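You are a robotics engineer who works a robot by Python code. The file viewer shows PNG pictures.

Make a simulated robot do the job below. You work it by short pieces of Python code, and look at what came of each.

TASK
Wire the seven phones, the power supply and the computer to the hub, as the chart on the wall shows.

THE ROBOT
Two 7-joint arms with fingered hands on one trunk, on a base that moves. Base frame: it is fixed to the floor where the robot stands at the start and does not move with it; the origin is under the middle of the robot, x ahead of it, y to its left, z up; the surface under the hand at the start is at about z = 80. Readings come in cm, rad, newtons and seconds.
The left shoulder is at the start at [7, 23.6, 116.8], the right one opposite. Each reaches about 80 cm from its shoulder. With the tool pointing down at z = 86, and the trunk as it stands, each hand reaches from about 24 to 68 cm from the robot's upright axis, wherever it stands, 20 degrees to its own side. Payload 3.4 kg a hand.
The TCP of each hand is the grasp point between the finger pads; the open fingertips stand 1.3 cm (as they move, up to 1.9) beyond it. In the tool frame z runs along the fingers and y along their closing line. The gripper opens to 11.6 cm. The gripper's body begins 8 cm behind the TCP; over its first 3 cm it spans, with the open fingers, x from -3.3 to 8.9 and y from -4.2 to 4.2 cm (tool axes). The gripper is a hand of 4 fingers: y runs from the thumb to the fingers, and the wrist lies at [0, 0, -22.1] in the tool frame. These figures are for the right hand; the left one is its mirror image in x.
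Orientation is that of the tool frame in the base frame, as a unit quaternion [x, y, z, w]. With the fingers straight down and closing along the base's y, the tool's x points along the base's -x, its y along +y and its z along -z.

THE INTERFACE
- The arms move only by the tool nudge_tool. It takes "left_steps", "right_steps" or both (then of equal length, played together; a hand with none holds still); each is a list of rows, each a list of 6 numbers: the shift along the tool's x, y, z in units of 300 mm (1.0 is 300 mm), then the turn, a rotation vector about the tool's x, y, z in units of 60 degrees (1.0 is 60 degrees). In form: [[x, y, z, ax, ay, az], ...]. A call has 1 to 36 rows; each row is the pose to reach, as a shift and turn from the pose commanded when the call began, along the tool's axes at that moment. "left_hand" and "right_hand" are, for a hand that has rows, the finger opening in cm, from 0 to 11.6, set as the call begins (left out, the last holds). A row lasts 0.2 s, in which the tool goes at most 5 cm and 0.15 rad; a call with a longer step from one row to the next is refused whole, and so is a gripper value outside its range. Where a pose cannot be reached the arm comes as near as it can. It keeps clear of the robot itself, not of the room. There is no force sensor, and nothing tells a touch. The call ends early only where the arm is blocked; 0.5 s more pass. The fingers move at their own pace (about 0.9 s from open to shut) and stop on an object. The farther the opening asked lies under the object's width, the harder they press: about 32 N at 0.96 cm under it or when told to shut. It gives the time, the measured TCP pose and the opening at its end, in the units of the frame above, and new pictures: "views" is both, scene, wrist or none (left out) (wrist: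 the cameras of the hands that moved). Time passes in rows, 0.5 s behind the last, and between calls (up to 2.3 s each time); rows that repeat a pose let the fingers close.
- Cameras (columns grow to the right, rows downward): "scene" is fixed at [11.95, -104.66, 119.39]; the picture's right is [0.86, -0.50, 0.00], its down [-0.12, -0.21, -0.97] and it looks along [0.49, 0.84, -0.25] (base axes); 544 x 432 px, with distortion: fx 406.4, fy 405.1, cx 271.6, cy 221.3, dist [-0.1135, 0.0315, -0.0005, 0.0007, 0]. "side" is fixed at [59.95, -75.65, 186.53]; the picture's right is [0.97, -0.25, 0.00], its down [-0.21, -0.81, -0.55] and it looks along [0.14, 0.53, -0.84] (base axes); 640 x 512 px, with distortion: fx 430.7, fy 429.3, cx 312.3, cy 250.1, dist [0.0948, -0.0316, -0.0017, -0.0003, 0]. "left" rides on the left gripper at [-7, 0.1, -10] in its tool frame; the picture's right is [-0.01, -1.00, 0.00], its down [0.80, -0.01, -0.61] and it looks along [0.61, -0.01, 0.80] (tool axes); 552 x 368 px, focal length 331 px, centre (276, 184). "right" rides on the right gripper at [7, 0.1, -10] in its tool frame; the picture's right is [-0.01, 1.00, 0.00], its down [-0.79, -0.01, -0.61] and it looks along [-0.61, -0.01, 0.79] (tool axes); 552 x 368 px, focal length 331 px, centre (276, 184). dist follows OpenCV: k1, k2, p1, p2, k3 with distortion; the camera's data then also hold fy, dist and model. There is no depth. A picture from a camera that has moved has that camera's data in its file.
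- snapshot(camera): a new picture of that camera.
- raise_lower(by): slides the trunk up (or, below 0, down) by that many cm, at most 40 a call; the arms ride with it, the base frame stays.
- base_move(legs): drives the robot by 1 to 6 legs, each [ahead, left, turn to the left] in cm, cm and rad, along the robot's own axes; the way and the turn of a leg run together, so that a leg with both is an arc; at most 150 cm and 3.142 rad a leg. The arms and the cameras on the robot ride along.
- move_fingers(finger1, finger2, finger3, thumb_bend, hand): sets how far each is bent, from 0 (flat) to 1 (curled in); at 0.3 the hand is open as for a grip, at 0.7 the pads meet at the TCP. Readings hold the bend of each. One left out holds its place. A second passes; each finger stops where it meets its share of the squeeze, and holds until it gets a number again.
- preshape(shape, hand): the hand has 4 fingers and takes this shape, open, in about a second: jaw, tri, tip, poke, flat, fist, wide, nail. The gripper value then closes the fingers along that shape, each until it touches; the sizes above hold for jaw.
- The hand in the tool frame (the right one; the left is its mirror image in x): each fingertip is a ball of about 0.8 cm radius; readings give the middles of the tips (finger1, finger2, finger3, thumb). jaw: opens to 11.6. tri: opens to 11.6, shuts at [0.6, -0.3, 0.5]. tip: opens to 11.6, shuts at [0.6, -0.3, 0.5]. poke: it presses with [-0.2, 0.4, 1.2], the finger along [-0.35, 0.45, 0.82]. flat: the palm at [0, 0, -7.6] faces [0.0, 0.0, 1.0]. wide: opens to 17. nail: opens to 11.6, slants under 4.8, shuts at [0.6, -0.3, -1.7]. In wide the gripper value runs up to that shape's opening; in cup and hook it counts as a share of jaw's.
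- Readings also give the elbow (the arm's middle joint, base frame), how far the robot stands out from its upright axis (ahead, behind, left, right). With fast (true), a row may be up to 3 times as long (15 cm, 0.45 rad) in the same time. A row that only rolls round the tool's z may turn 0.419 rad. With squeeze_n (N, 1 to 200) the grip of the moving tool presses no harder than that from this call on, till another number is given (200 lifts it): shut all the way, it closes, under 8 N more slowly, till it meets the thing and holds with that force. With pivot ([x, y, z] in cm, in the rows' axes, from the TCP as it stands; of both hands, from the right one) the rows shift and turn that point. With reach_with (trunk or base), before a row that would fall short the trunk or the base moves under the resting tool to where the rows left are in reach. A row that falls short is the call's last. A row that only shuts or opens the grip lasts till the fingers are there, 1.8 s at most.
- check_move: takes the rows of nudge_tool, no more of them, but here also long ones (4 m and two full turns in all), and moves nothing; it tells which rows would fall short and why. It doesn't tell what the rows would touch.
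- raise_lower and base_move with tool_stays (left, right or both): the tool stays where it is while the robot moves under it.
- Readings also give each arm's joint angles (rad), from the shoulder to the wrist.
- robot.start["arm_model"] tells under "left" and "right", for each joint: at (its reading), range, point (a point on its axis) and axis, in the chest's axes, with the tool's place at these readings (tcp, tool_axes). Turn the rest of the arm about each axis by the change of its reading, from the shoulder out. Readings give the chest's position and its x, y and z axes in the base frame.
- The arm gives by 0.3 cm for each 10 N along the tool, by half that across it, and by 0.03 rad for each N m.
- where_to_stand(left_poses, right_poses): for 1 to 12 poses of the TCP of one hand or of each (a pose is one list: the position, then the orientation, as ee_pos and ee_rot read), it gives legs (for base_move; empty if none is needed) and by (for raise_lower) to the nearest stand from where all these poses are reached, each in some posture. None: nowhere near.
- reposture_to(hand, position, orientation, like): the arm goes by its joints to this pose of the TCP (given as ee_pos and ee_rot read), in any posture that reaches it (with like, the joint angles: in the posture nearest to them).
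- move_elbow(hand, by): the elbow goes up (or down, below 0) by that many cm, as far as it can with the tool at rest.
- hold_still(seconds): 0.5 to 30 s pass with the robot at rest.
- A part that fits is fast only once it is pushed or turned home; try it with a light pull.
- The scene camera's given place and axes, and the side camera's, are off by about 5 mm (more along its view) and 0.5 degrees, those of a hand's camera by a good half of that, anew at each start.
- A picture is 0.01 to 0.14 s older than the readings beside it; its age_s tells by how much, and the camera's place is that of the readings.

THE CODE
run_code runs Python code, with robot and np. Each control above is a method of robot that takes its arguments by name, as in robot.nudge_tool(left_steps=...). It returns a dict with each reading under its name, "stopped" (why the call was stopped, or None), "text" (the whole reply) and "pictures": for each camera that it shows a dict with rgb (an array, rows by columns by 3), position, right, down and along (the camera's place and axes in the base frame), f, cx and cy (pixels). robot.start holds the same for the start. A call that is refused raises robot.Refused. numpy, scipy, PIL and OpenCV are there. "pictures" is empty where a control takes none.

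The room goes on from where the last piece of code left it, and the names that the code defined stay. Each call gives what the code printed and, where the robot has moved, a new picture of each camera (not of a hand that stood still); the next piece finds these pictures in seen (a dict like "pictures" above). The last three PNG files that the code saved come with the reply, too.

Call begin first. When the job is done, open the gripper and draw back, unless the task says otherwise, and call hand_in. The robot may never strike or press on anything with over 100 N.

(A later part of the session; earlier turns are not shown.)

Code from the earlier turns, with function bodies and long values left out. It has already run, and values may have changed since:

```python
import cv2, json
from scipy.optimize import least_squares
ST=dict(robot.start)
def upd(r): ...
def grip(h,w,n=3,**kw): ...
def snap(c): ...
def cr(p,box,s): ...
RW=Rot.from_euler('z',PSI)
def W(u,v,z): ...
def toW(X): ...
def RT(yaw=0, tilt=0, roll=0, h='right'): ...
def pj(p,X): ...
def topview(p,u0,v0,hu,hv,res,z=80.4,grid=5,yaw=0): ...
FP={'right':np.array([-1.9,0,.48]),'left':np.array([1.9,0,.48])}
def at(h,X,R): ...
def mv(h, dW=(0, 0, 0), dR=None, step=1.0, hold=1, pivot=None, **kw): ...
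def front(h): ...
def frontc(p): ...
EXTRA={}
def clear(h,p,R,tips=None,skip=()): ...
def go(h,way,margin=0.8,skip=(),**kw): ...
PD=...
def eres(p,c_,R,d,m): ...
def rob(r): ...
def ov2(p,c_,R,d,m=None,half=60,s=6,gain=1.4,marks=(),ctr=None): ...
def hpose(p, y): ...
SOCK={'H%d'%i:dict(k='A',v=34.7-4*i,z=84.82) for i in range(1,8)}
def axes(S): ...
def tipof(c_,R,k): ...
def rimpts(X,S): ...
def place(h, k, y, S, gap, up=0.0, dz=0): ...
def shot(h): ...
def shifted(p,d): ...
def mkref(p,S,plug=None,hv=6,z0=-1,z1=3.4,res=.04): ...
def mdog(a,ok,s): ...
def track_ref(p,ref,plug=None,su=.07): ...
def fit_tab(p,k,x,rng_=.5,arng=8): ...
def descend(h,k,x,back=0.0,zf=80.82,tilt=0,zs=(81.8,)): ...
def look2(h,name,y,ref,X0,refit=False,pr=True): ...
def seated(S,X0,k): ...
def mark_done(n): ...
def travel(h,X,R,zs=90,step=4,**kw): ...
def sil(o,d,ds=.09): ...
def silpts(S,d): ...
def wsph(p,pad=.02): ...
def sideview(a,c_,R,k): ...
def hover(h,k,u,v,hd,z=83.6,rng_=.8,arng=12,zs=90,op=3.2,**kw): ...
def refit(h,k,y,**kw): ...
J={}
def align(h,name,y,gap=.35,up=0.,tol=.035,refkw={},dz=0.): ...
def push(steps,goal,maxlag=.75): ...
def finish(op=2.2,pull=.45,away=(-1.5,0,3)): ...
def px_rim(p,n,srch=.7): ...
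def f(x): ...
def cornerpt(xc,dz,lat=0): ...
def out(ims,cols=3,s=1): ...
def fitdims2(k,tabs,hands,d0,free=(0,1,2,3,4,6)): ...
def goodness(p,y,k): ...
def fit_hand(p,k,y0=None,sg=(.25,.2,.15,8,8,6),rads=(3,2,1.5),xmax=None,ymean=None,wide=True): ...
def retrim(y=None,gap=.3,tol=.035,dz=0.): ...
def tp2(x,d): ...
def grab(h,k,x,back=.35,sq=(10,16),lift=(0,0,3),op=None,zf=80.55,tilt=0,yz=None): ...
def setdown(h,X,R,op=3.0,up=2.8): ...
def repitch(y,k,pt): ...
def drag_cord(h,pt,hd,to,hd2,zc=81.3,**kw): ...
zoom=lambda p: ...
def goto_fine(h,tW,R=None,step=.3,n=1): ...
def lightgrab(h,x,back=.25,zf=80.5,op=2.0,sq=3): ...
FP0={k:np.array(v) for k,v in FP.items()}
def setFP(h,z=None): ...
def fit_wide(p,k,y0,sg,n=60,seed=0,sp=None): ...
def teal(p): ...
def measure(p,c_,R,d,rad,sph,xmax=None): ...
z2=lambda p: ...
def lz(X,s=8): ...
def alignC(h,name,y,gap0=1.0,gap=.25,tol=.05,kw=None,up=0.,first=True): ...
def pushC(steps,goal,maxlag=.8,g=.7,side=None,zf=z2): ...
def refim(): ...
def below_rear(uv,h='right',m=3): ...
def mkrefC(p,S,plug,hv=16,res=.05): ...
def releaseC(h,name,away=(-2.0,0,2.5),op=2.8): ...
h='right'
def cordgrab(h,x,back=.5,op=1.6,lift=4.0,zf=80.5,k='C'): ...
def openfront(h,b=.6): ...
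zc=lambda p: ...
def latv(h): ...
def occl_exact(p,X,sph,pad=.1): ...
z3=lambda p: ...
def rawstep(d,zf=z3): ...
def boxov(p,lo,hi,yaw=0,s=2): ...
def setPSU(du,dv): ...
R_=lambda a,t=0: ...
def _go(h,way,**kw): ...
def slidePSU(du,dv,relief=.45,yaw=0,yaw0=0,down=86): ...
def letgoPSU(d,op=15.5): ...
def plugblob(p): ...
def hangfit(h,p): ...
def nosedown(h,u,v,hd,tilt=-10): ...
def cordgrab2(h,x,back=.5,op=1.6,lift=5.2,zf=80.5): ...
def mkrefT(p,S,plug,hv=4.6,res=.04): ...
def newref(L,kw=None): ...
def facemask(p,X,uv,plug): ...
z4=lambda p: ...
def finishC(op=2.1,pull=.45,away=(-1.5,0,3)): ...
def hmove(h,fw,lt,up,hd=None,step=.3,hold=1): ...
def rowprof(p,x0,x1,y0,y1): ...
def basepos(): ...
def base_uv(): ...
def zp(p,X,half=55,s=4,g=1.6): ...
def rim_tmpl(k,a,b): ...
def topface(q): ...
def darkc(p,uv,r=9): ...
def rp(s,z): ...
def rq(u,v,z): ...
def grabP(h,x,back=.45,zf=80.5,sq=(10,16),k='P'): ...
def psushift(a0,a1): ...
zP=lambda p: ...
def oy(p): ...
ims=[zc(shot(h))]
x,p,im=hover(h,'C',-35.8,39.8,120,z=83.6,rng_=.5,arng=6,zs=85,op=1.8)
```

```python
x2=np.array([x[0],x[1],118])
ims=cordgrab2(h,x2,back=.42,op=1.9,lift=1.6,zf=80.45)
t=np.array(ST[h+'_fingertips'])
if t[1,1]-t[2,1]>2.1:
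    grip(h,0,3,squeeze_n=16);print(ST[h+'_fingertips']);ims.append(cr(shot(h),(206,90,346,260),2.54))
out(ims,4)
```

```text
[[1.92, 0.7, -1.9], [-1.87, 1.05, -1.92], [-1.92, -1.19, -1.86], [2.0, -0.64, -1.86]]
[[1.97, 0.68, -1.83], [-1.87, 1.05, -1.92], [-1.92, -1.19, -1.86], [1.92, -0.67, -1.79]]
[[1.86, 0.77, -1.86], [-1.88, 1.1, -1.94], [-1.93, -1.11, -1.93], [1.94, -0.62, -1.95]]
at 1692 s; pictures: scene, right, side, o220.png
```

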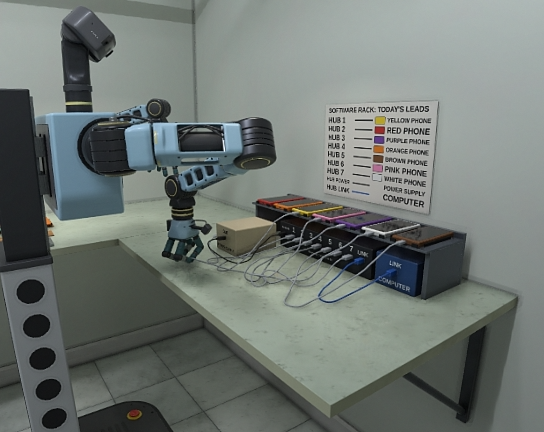

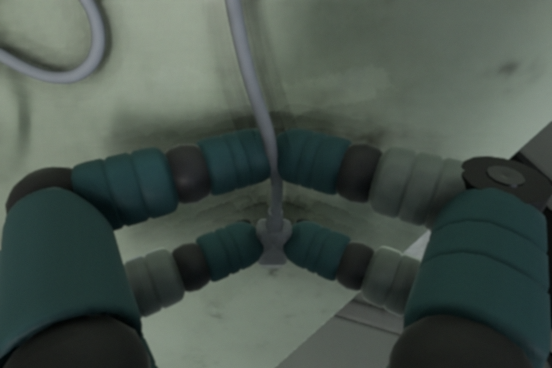

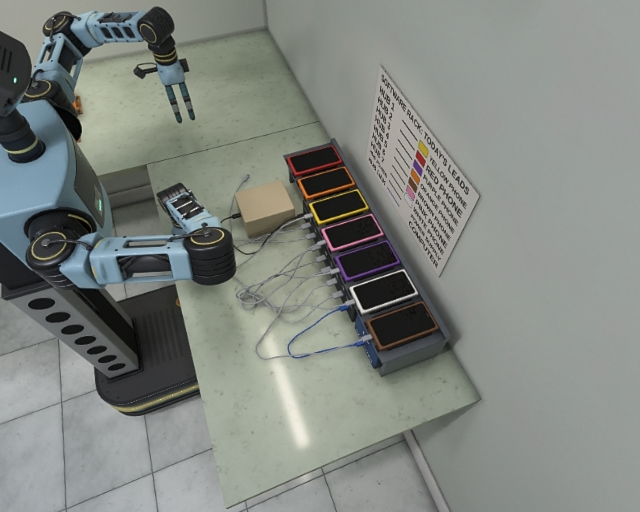

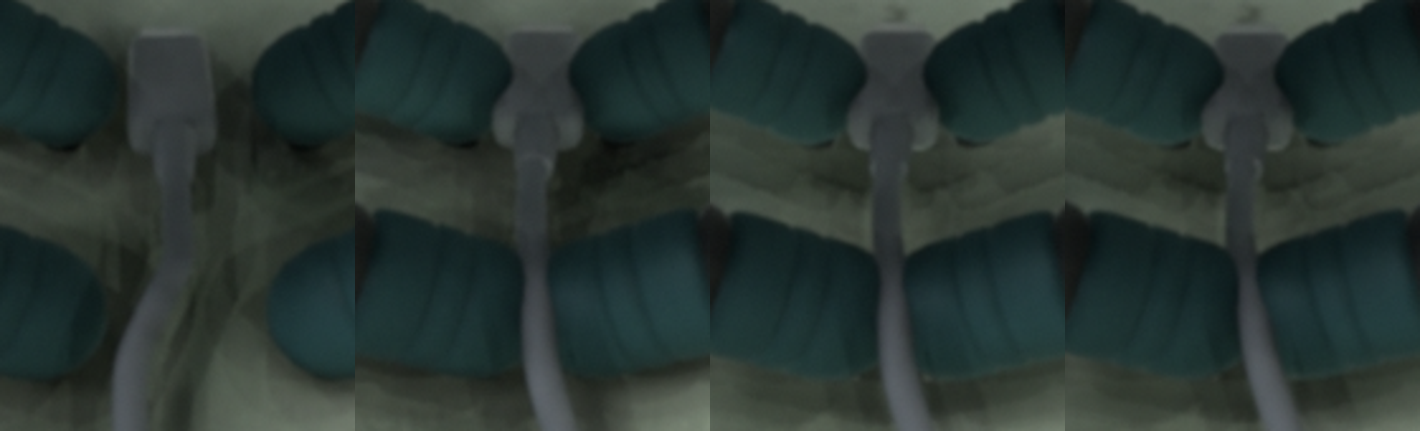

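```python
mv(h,(0,0,3),step=.8,hold=1);p=shot(h);print(ST[h+'_fingertips'],FP[h]);J['modeT']=True;J['modeC']=False
(y,m,sd,rms),c=fit_wide(p,'C',[.55,0,-.3,0,12,0],(.15,.1,.1,4,5,4),n=25)
print(y.round(2),rms,sd.round(2),[ (round(g,2),q.round(2)) for g,q in c[:4]])
out([z4(p),ov2(p,*hpose(p,y),PD['C'],m,36,6)],4)
```

```text
[[1.86, 0.77, -1.86], [-1.88, 1.1, -1.94], [-1.93, -1.11, -1.93], [1.94, -0.62, -1.95]] [-1.9   0.   -1.65]
[ 0.51 -0.02 -0.32 -1.1  13.01 -2.31] 0.3143896552648783 [0.08 0.01 0.08 2.11 1.01 1.  ] [(np.float64(33.71), array([ 0.51, -0.03, -0.32, -0.97, 13.1 , -2.75])), (np.float64(33.6), array([ 0.5 , -0.02, -0.31, -0.61, 13.54, -2.21])), (np.float64(32.56), array([ 0.54,  0.11, -0.3 , -0.57, 17.04, -2.67])), (np.float64(31.81), array([ 0.53, -0.02, -0.29, -0.32, 17.39, -1.63]))]
at 1694 s; pictures: scene, right, side, o221.png
```

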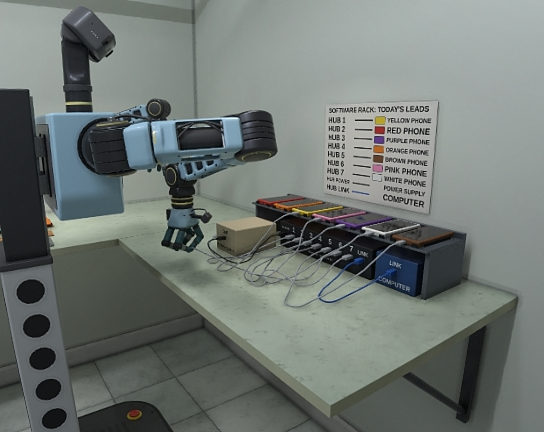

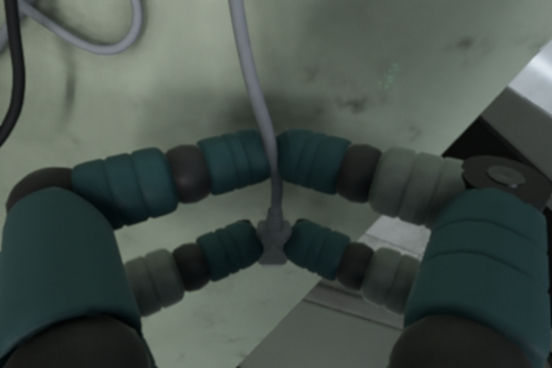

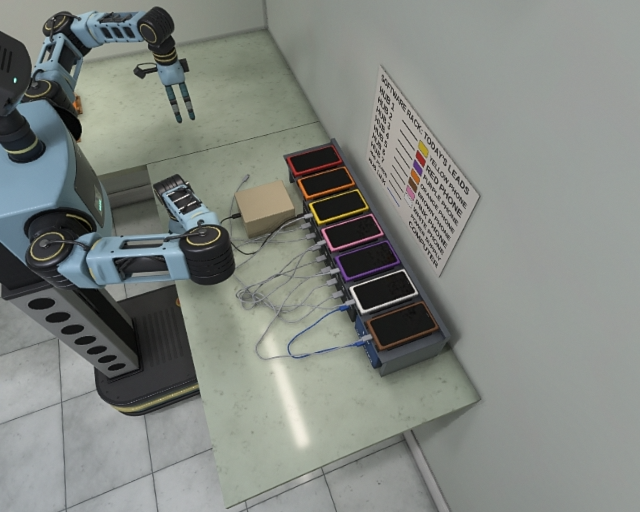

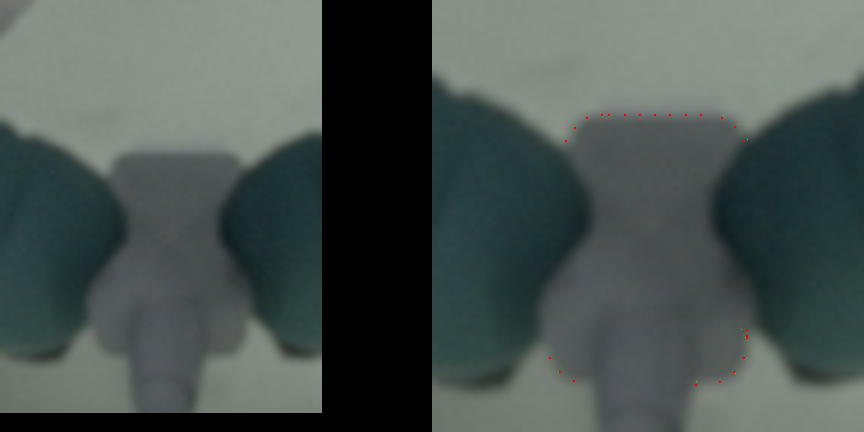

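```python
S=SOCK['orange']
pp=place(h,'C',y,S,6,0);print(clear(h,*pp),clear(h,*place(h,'C',y,S,-.6,0),skip=('phones',)))
go(h,[at(h,W(-31,35,90),RT(100,0,h=h)),at(h,W(-23,34,94),RT(65,5,h=h))],step=1.3,astep=.08,hold=0,quiet=True)
ims=[z4(shot(h))];print(ST[h+'_fingertips'])
go(h,[at(h,W(-16,35.5,94.5),RT(25,10,h=h)),pp],step=1.2,astep=.07,hold=1,quiet=True)
p=shot(h);print(ST[h+'_fingertips'])
(y2,m,sd,rms),c=fit_wide(p,'C',y,(.12,.1,.08,4,4,4),n=25)
print(y2.round(2),rms,sd.round(2),[ (round(g,2),q.round(2)) for g,q in c[:4]])
b=snap('scene')
out(ims+[z4(p),ov2(p,*hpose(p,y2),PD['C'],m,36,6),cr(b,(195,195,385,325),3.3)],4)
```

```text
(np.float64(2.98), 'psu') (np.float64(0.9), 'shelf2')
[[1.86, 0.77, -1.86], [-1.88, 1.1, -1.94], [-1.93, -1.11, -1.93], [1.94, -0.62, -1.95]]
[[1.79, 0.64, -1.94], [-1.88, 1.1, -1.94], [-1.93, -1.11, -1.93], [1.94, -0.62, -1.95]]
[ 0.47 -0.05 -0.31 -1.28  9.75 -2.08] 0.5908497267600116 [0.07 0.02 0.07 2.45 0.68 1.2 ] [(np.float64(35.58), array([ 0.47, -0.05, -0.31, -1.41,  9.88, -2.11])), (np.float64(35.33), array([ 0.47, -0.04, -0.31, -1.59,  9.93, -1.51])), (np.float64(34.62), array([ 0.47, -0.03, -0.31, -1.23,  9.88, -1.27])), (np.float64(34.39), array([ 0.47, -0.02, -0.31, -0.79, 10.  , -1.  ]))]
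at 1711 s; pictures: scene, right, side, o222.png
```

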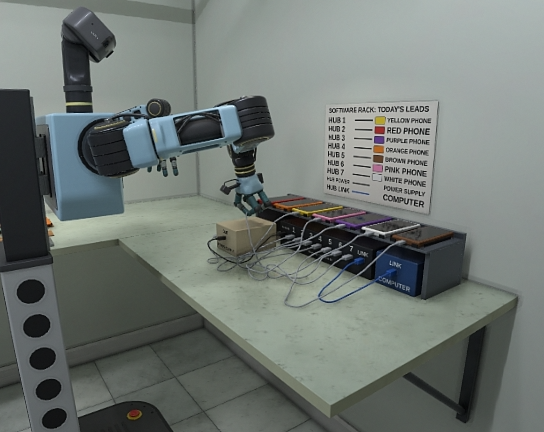

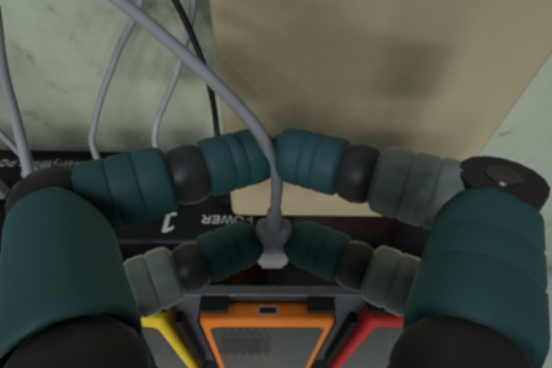

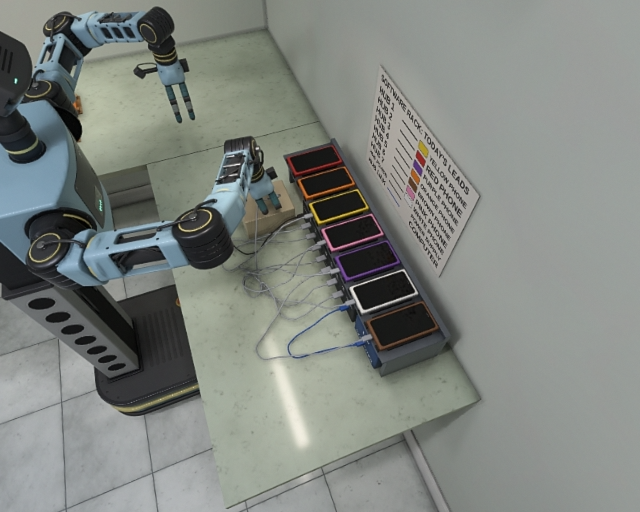

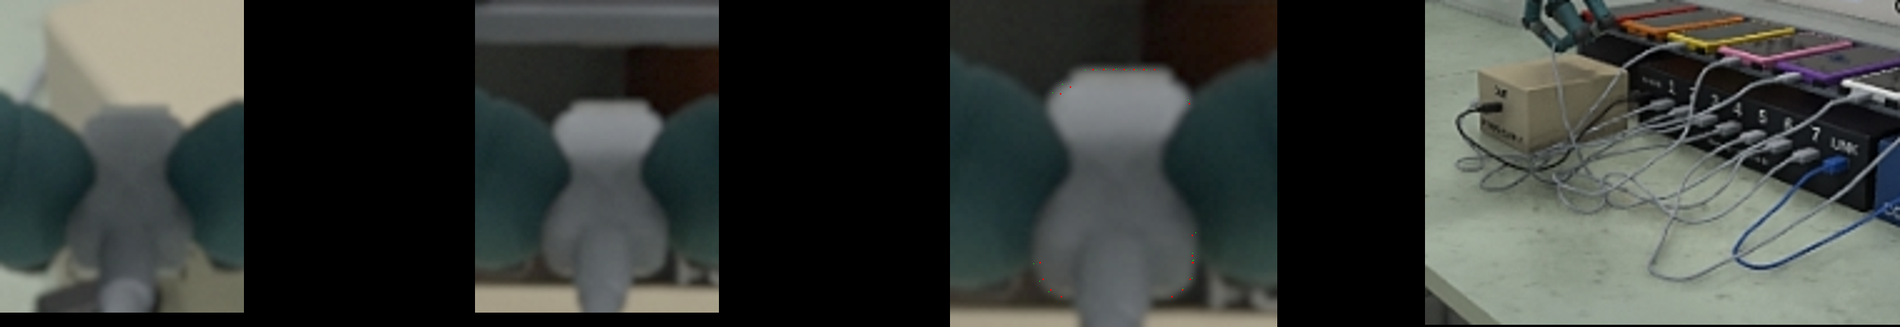

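```python
y=y2.copy();y[4]=10.5
go(h,place(h,'C',y,S,1.5,0),step=1.2,hold=2,margin=.2,quiet=True,skip=tuple(['phones']+[e for e in EXTRA if e.startswith('plug')]))
p=shot(h);(y3,m,sd,rms),c=fit_wide(p,'C',y,(.08,.08,.05,3,3,3),n=12);print(y3.round(2),rms)
ims=[ov2(p,*hpose(p,y3),PD['C'],m,36,6)]
y=(y+y3)/2
ims+=alignC(h,'orange',y,first=False,gap0=.8)
out(ims+[z4(J['L']['p'])],4)
```

```text
[ 0.46 -0.03 -0.3  -1.78  9.03 -1.19] 0.6543046559867998
orange tip-socket [-1.451  0.036 -0.176] ang [-0.2 -0.6  0.3] rim [0.83 1.  ] [0.038 0.038] y [ 0.47 -0.04 -0.31 -1.53  9.77 -1.64]
orange tip-socket [-0.885  0.07   0.143] ang [ 0.1  0.  -0.1] rim [0.89 0.68] [0.021 0.002] y [ 0.47 -0.04 -0.31 -1.53  9.77 -1.64]
orange off [-0.36 -0.01 -0.12] ang [ 0.1 -0.1 -0.1] trk 1.0 [ 0.03 -0.01  0.12] y 
orange off [-0.26 -0.01 -0.05] ang [ 0.2 -0.  -0. ] trk 1.0 [ 0.01 -0.12  0.2 ] y 
orange off [-0.23 -0.06  0.01] ang [ 0.1 -0.  -0.1] trk 0.99 [ 0.   -0.02  0.15] y 
orange off [-0.18 -0.04  0.04] ang [ 0.1 -0.  -0.1] trk 0.99 [-0.   -0.03  0.15] y
at 1730 s; pictures: scene, right, side, o223.png
```

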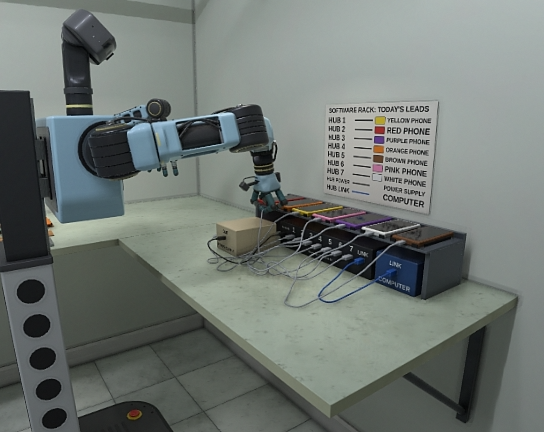

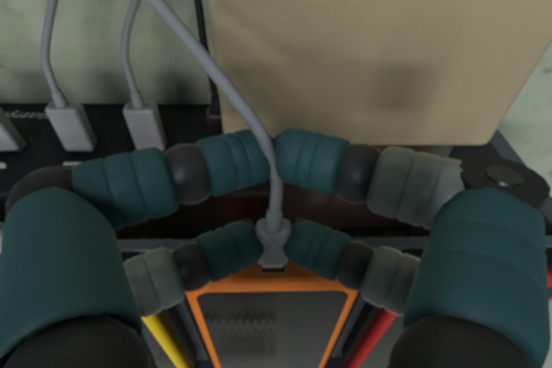

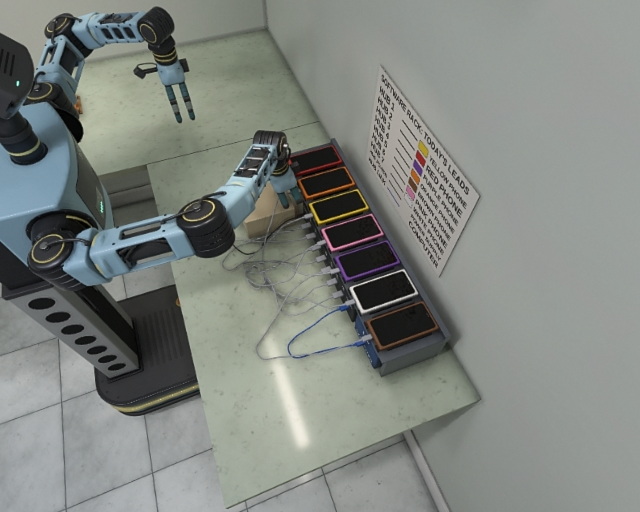

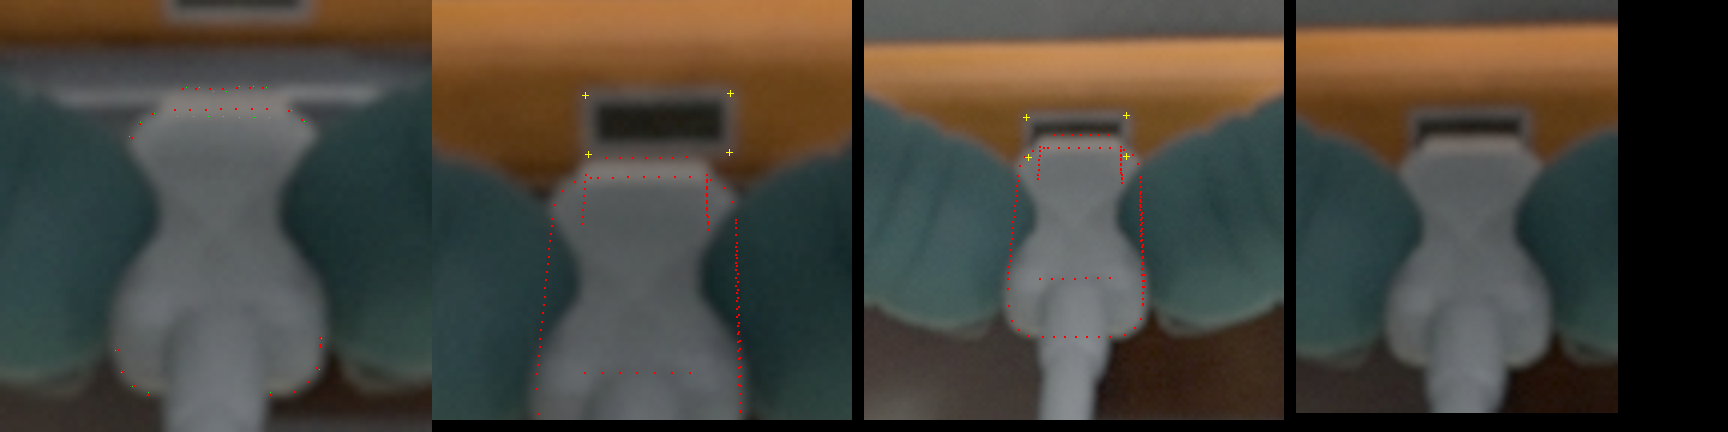

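```python
ims=pushC([.25,.2,.2,.2,.15,.15,.15,.15],goal=1.0,maxlag=.6,zf=z4,g=.5)
out(ims,4)
```

```text
orange off [ 0.03 -0.    0.07] ang [ 0.2 -0.1 -0.2] trk 0.99 [-0.    0.07  0.13] y 
orange off [ 0.23 -0.    0.01] ang [ 0.1 -0.  -0.2] trk 0.99 [-0.02 -0.07  0.09] y 
orange off [0.32 0.   0.02] ang [ 0.2 -0.  -0.1] trk 0.99 [-0.26  0.08  0.15] y 
orange off [0.4  0.03 0.02] ang [ 0.1 -0.2 -0.2] trk 0.99 [-0.11  0.02  0.17] y 
orange off [0.55 0.01 0.05] ang [ 0.1 -0.3 -0.1] trk 0.99 [-0.19  0.01  0.15] y 
orange off [0.59 0.03 0.1 ] ang [ 0.1 -0.3 -0.1] trk 0.98 [-0.19  0.    0.15] y 
orange off [0.69 0.07 0.06] ang [ 0.1 -0.4 -0.1] trk 0.98 [-0.08  0.01  0.05] y 
orange off [0.7  0.07 0.05] ang [ 0.1 -0.5 -0.1] trk 0.98 [-0.07  0.01  0.05] y 
 lag 0.57 [[1.79, 0.64, -1.94], [-1.87, 1.08, -1.96], [-1.93, -1.11, -1.93], [1.91, -0.46, -1.88]]
at 1740 s; pictures: scene, right, side, o224.png
```

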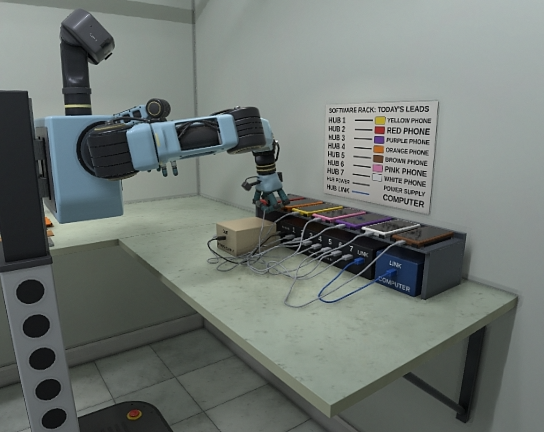

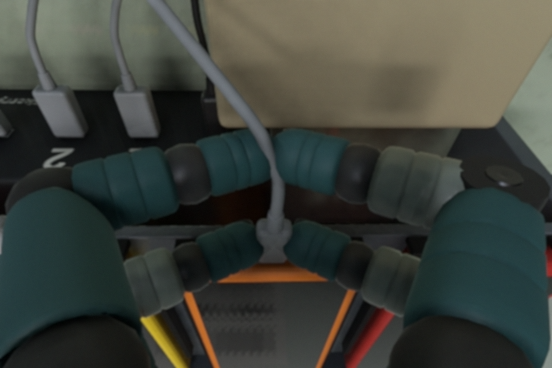

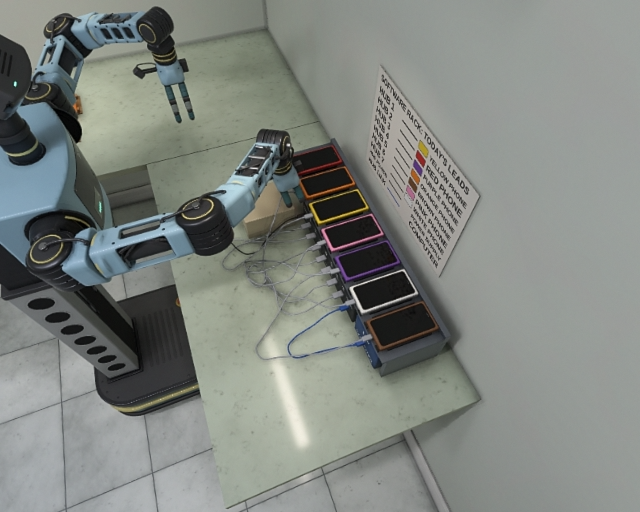

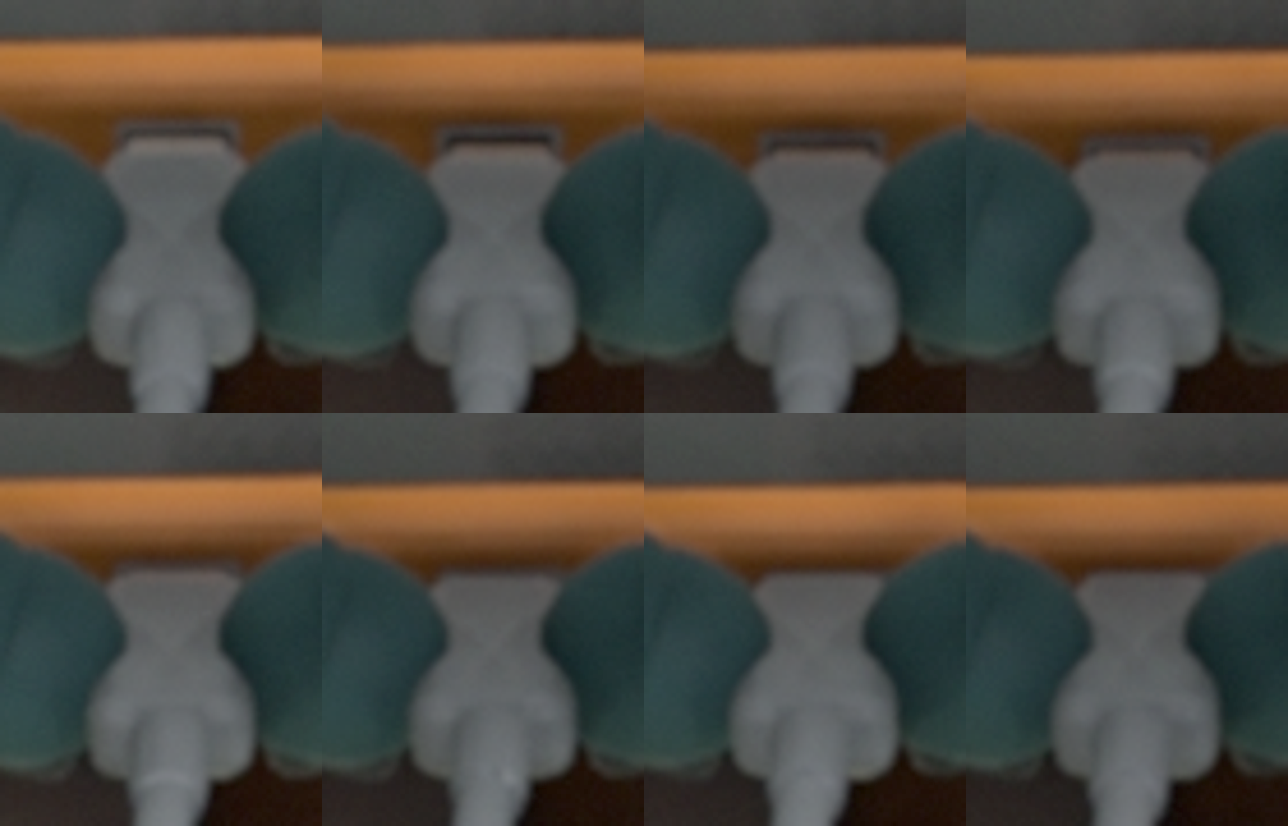

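```python
ims=[rawstep([.12,-.04,-.04],zf=z4)];print(ST[h+'_fingertips'])
ims+=finishC()
p=shot(h);b=snap('scene')
out(ims+[p['rgb'],cr(b,(195,195,385,325),3.3)],5)
```

```text
orange off [ 0.98  0.03 -0.04] ang [ 0.1 -0.4 -0.1] trk 0.98 [-0.08 -0.07  0.12] y 
    cmd 1.39
[[1.79, 0.64, -1.94], [-1.87, 1.08, -1.96], [-1.93, -1.11, -1.93], [1.91, -0.46, -1.88]]
at 1748 s; pictures: scene, right, side, o225.png
```

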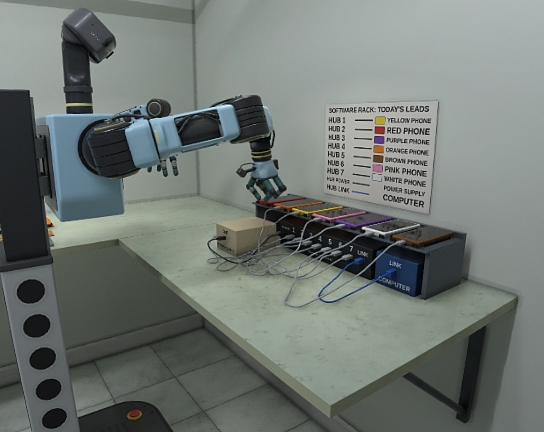

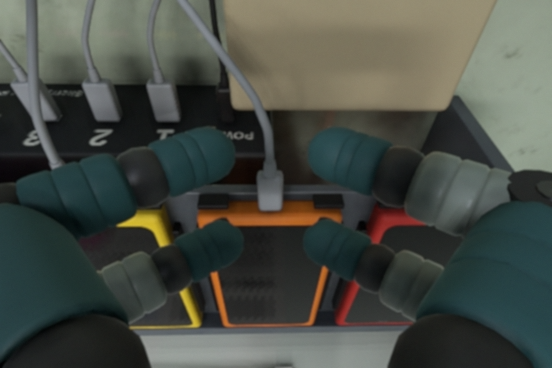

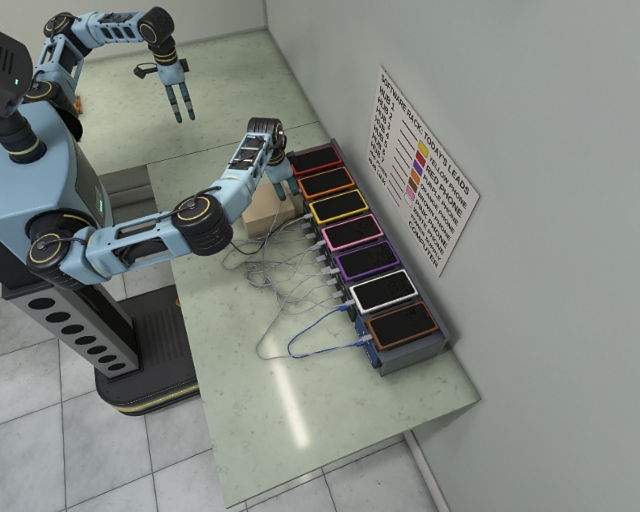

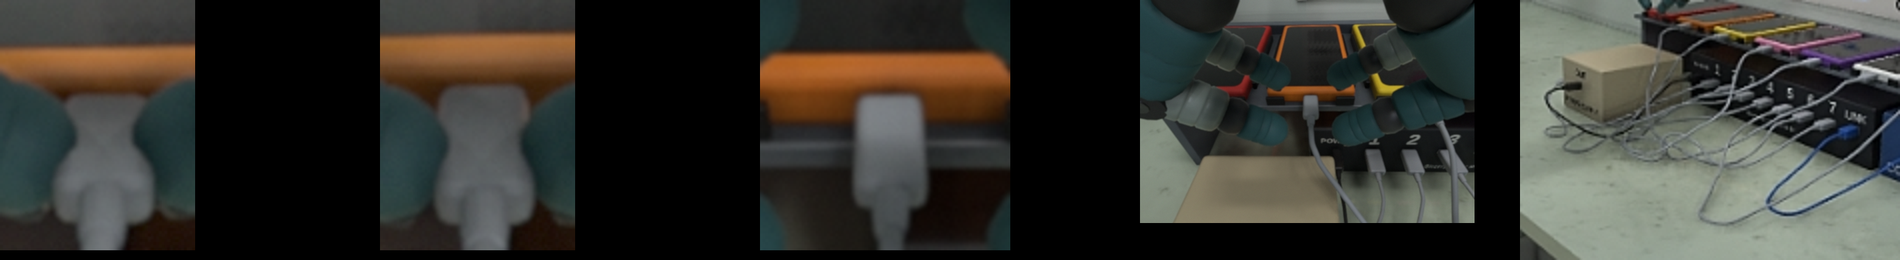

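```python
go(h,[at(h,W(-10,36,101),RT(0,5,h=h)),at(h,W(-14,30,102),RT(60,0,h=h))],step=3,quiet=True)
r=upd(robot.base_move(legs=[[5,-8,0]]));print(toW(np.array(ST['chest position'])),front(h))
grip(h,6,3,squeeze_n=32)
INS={}
def inspect_phone(n,h=h,hd=90):
    S=SOCK[n];sg=np.sign(hd)
    go(h,[at(h,W(S['u']-.5,S['v']-1.0*sg,97.5),RT(hd,0,h=h))],step=3,hold=2,quiet=True)
    p=shot(h);INS[n]=p
    im=topview(p,S['u']-1.2,S['v'],2.4,1.6,.011,92.9,0);return (255*(im/255.)**(1/1.3)).astype(np.uint8)
ims=[inspect_phone(n) for n in('pink','yellow','orange','purple')]
out(ims,4)
```

```text
[-57.564  34.028 113.73 ] [ -8.95   22.086 101.999]
at 1761 s; pictures: scene, right, left, side, o226.png
```

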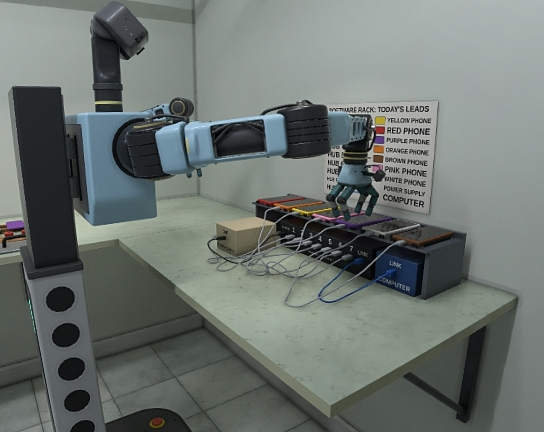

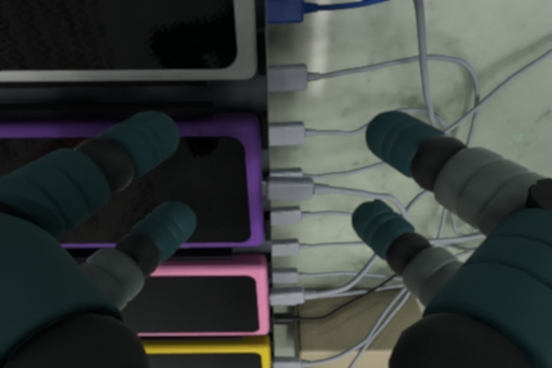

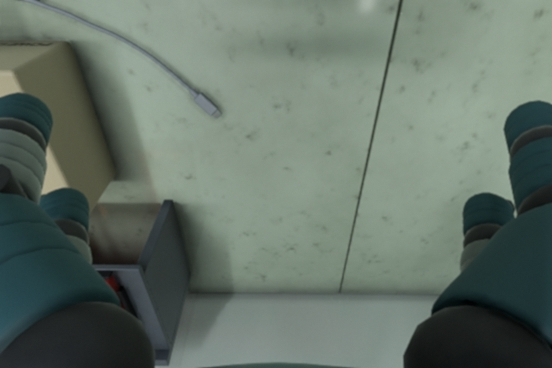

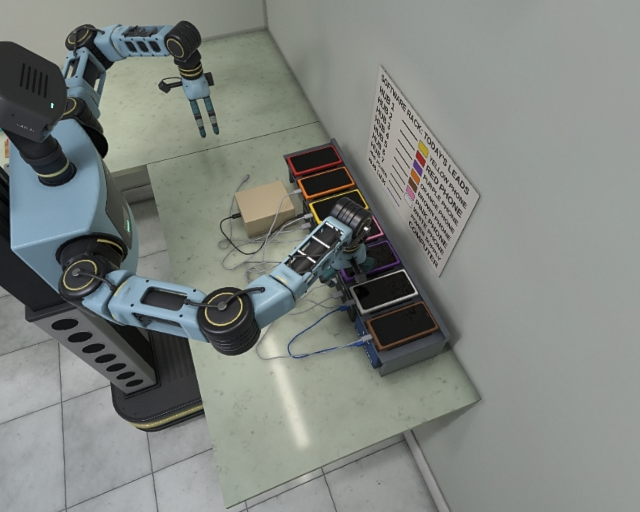

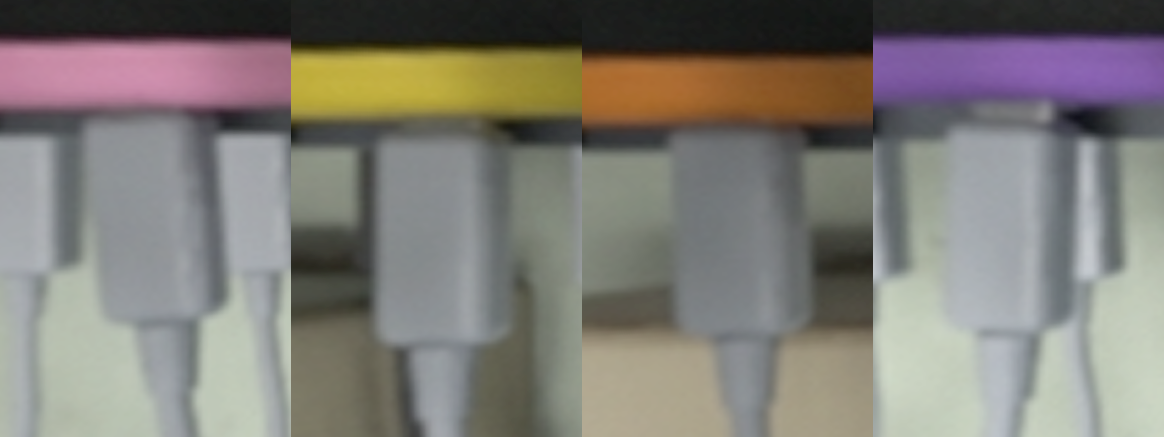

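```python
r=upd(robot.base_move(legs=[[0,-12,0]]));print(toW(np.array(ST['chest position'])),front(h))
ims=[inspect_phone(n) for n in('white','brown')]
out(ims+[INS['white']['rgb'],INS['brown']['rgb']],4)
```

```text
[-57.338  22.395 114.19 ] [-1.26  -3.576 97.485]
at 1766 s; pictures: scene, right, left, side, o227.png
```

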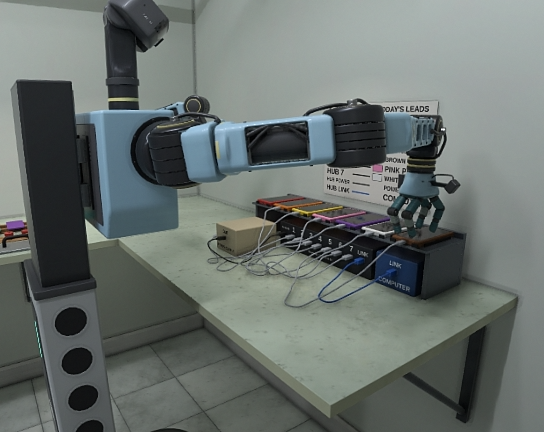

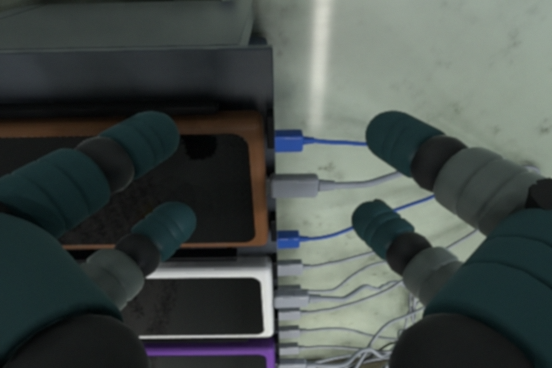

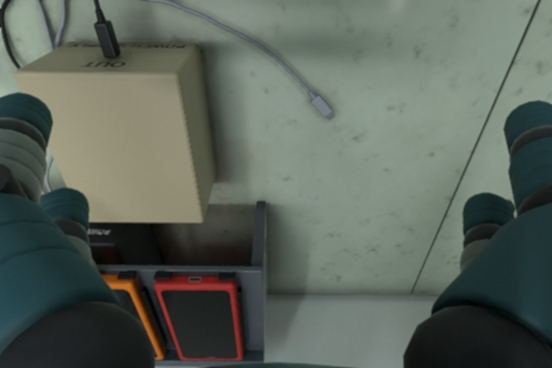

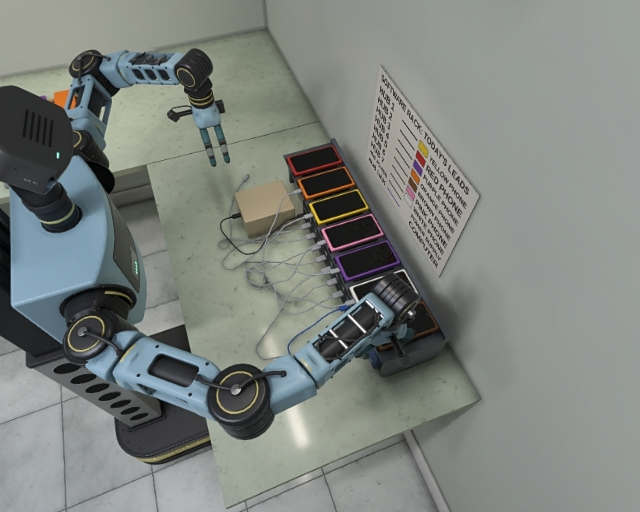

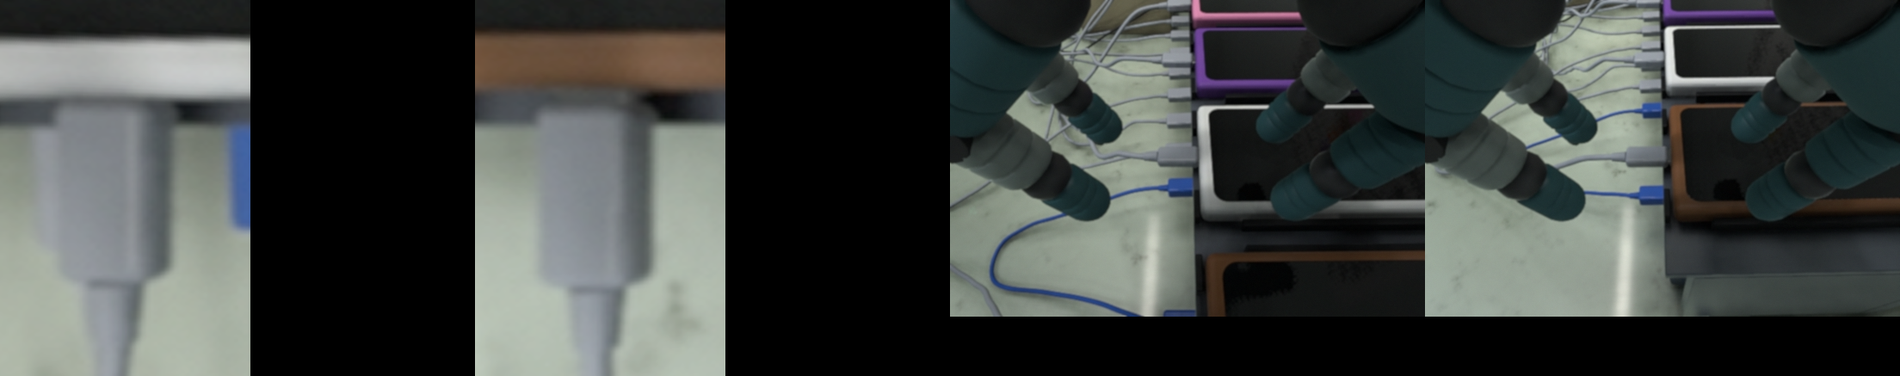

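```python
def fit_seated(p,n,gap=.1):
    S=SOCK[n];k=S['k'];d=PD[k];E=axes(S);c0,R=seated(S,W(S['u'],S['v'],S['z']),k);c0=c0-gap*E[0];z=np.zeros(3);sph=wsph(p)
    for rad in(5,3,2):
        m=measure(p,c0+z@E,R,d,rad,sph,d[0]-.1)
        z=least_squares(lambda z:np.r_[rob(eres(p,c0+z@E,R,d,m)/(rad/4))*.5,z/[.12,.25,.12]],z).x
    return c0+z@E,R,z,m
def regrip_hover(h,n,tilt=8,back=.5):
    S=SOCK[n];J['modeC']=False;J['modeT']=True;FP[h]=FP0[h].copy()
    if ST[h+'_shape']!='nail': upd(robot.preshape(shape='nail',hand=h))
    grip(h,2.3,3,squeeze_n=32)
    R=RT(S['hd'],tilt,h=h);u=S['u']-.12-PD['C'][0]-back;sk=tuple(['phones']+[e for e in EXTRA if e.startswith('plug')])
    go(h,[at(h,W(u-1.5,S['v'],98),R),at(h,W(u-.3,S['v'],94.6),R)],step=2.5,hold=2,quiet=True,margin=.3,skip=sk)
    ims=[]
    for zt in(93.6,92.8,92.8):
        p=shot(h);c_,Rp,z,m=fit_seated(p,n);t=toW(c_)+[-back,0,zt-92.72];d=t-frontc(p);print(' plug',z.round(2),len(m[0]),'move',d.round(2))
        ims.append(ov2(p,c_,Rp,PD['C'],m,45,4))
        if np.abs(d).max()<.08: break
        mv(h,d,step=.6,hold=1)
    return ims
go(h,[at(h,W(-8,-9.5,101),RT(40,0,h=h))],step=3,quiet=True)
ims=regrip_hover(h,'brown');p=shot(h)
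out(ims+[p['rgb']],4)
```

```text
plug [-0.12  0.01 -0.  ] 86 move [-0.06 -0.06 -0.78]
 plug [-0.14  0.14  0.07] 88 move [ 0.14  0.05 -0.82]
 plug [-0.13  0.06  0.05] 86 move [-0.08 -0.08 -0.01]
at 1774 s; pictures: scene, right, side, o228.png
```

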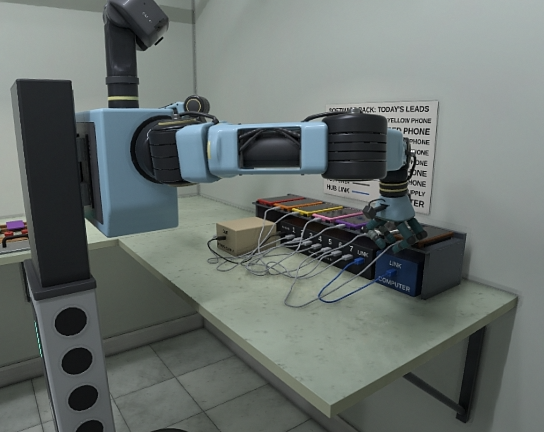

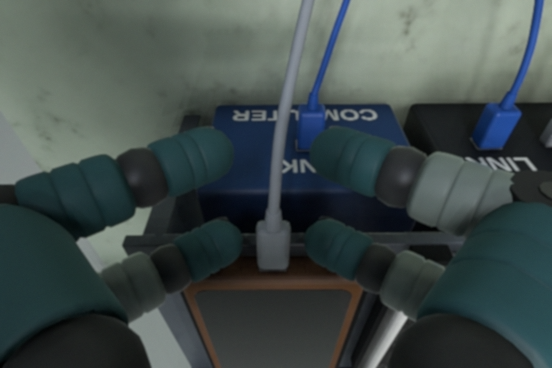

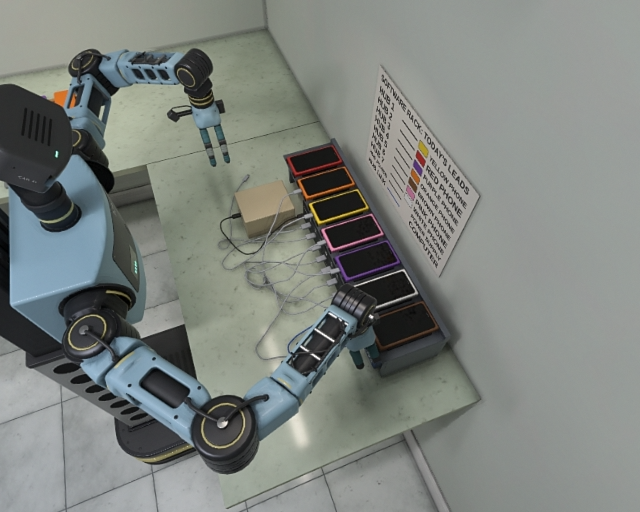

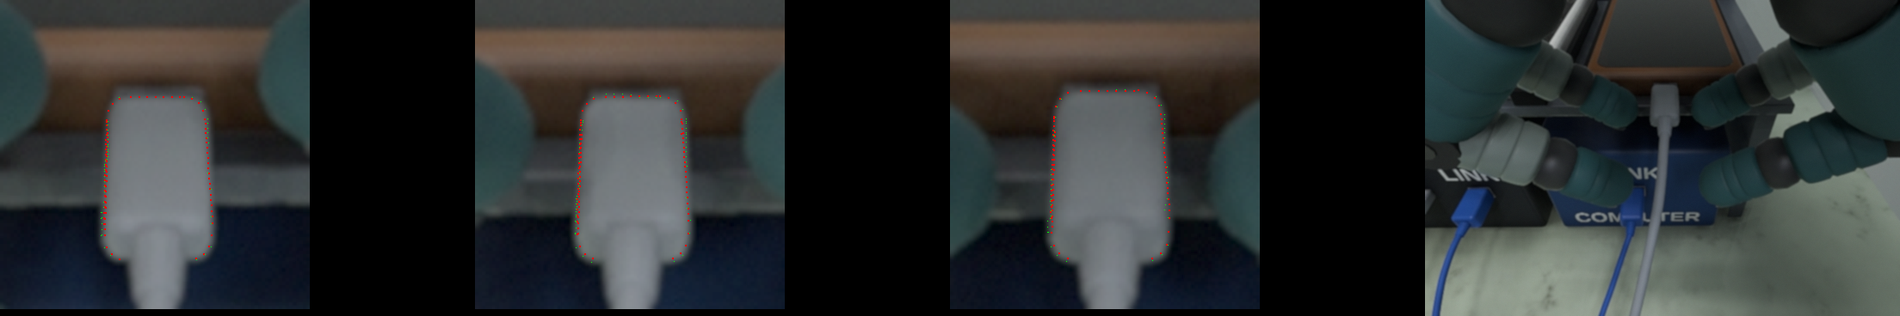

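```python
def edge_row(p,x0,x1,y0,y1):
    a=p['rgb'][y0:y1,x0:x1].astype(float).mean(1);a=cv2.GaussianBlur(a[:,None,:],(0,0),.7)[:,0,:];d=np.linalg.norm(np.diff(a,axis=0),axis=1);i=int(np.argmax(d[1:-1]))+1
    return y0+i+.5+(d[i+1]-d[i-1])/(2*(2*d[i]-d[i+1]-d[i-1]))
def ph_top(p,n):
    S=SOCK[n];y_=int(pj(p,W(S['u']+.75,S['v'],93.3))[1]);return edge_row(p,262,292,max(y_-9,1),y_+7)
def pushhome(h,n,steps,sq=20,first=True):
    S=SOCK[n];en=RW.inv().apply(axes(S)[0]);ims=[]
    if first:
        grip(h,0,5,squeeze_n=5);grip(h,0,3,squeeze_n=sq);print(ST[h+'_fingertips'])
        p=shot(h);PHM.update(cmd=0,f0=front(h),t0=ph_top(p,n),n=n);ims.append(z4(p));PHM['prev']=(0,PHM['t0'])
    for s in steps:
        mv(h,en*s,step=.2,hold=0);PHM['cmd']+=s;p=shot(h);adv=(front(h)-PHM['f0'])@en;t=ph_top(p,n)
        print(' cmd %.2f adv %.2f dz %.2f top %.1f'%(PHM['cmd'],adv,(front(h)-PHM['f0'])[2],t-PHM['t0']));ims.append(z4(p));PHM['adv']=adv
    return ims
PHM={}
ims=pushhome(h,'brown',[.2,.15,.15,.12,.12])
out(ims,6)
```

```text
[[1.92, 0.56, -1.61], [-1.98, 1.08, -1.88], [-1.96, -1.07, -1.79], [1.78, -0.45, -1.56]]
 cmd 0.20 adv 0.02 dz -0.03 top -0.2
 cmd 0.35 adv 0.11 dz 0.09 top 2.6
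 cmd 0.50 adv 0.15 dz 0.08 top 3.0
 cmd 0.62 adv 0.15 dz -0.06 top 3.8
 cmd 0.74 adv 0.43 dz 0.02 top 4.8
at 1780 s; pictures: scene, right, side, o229.png
```

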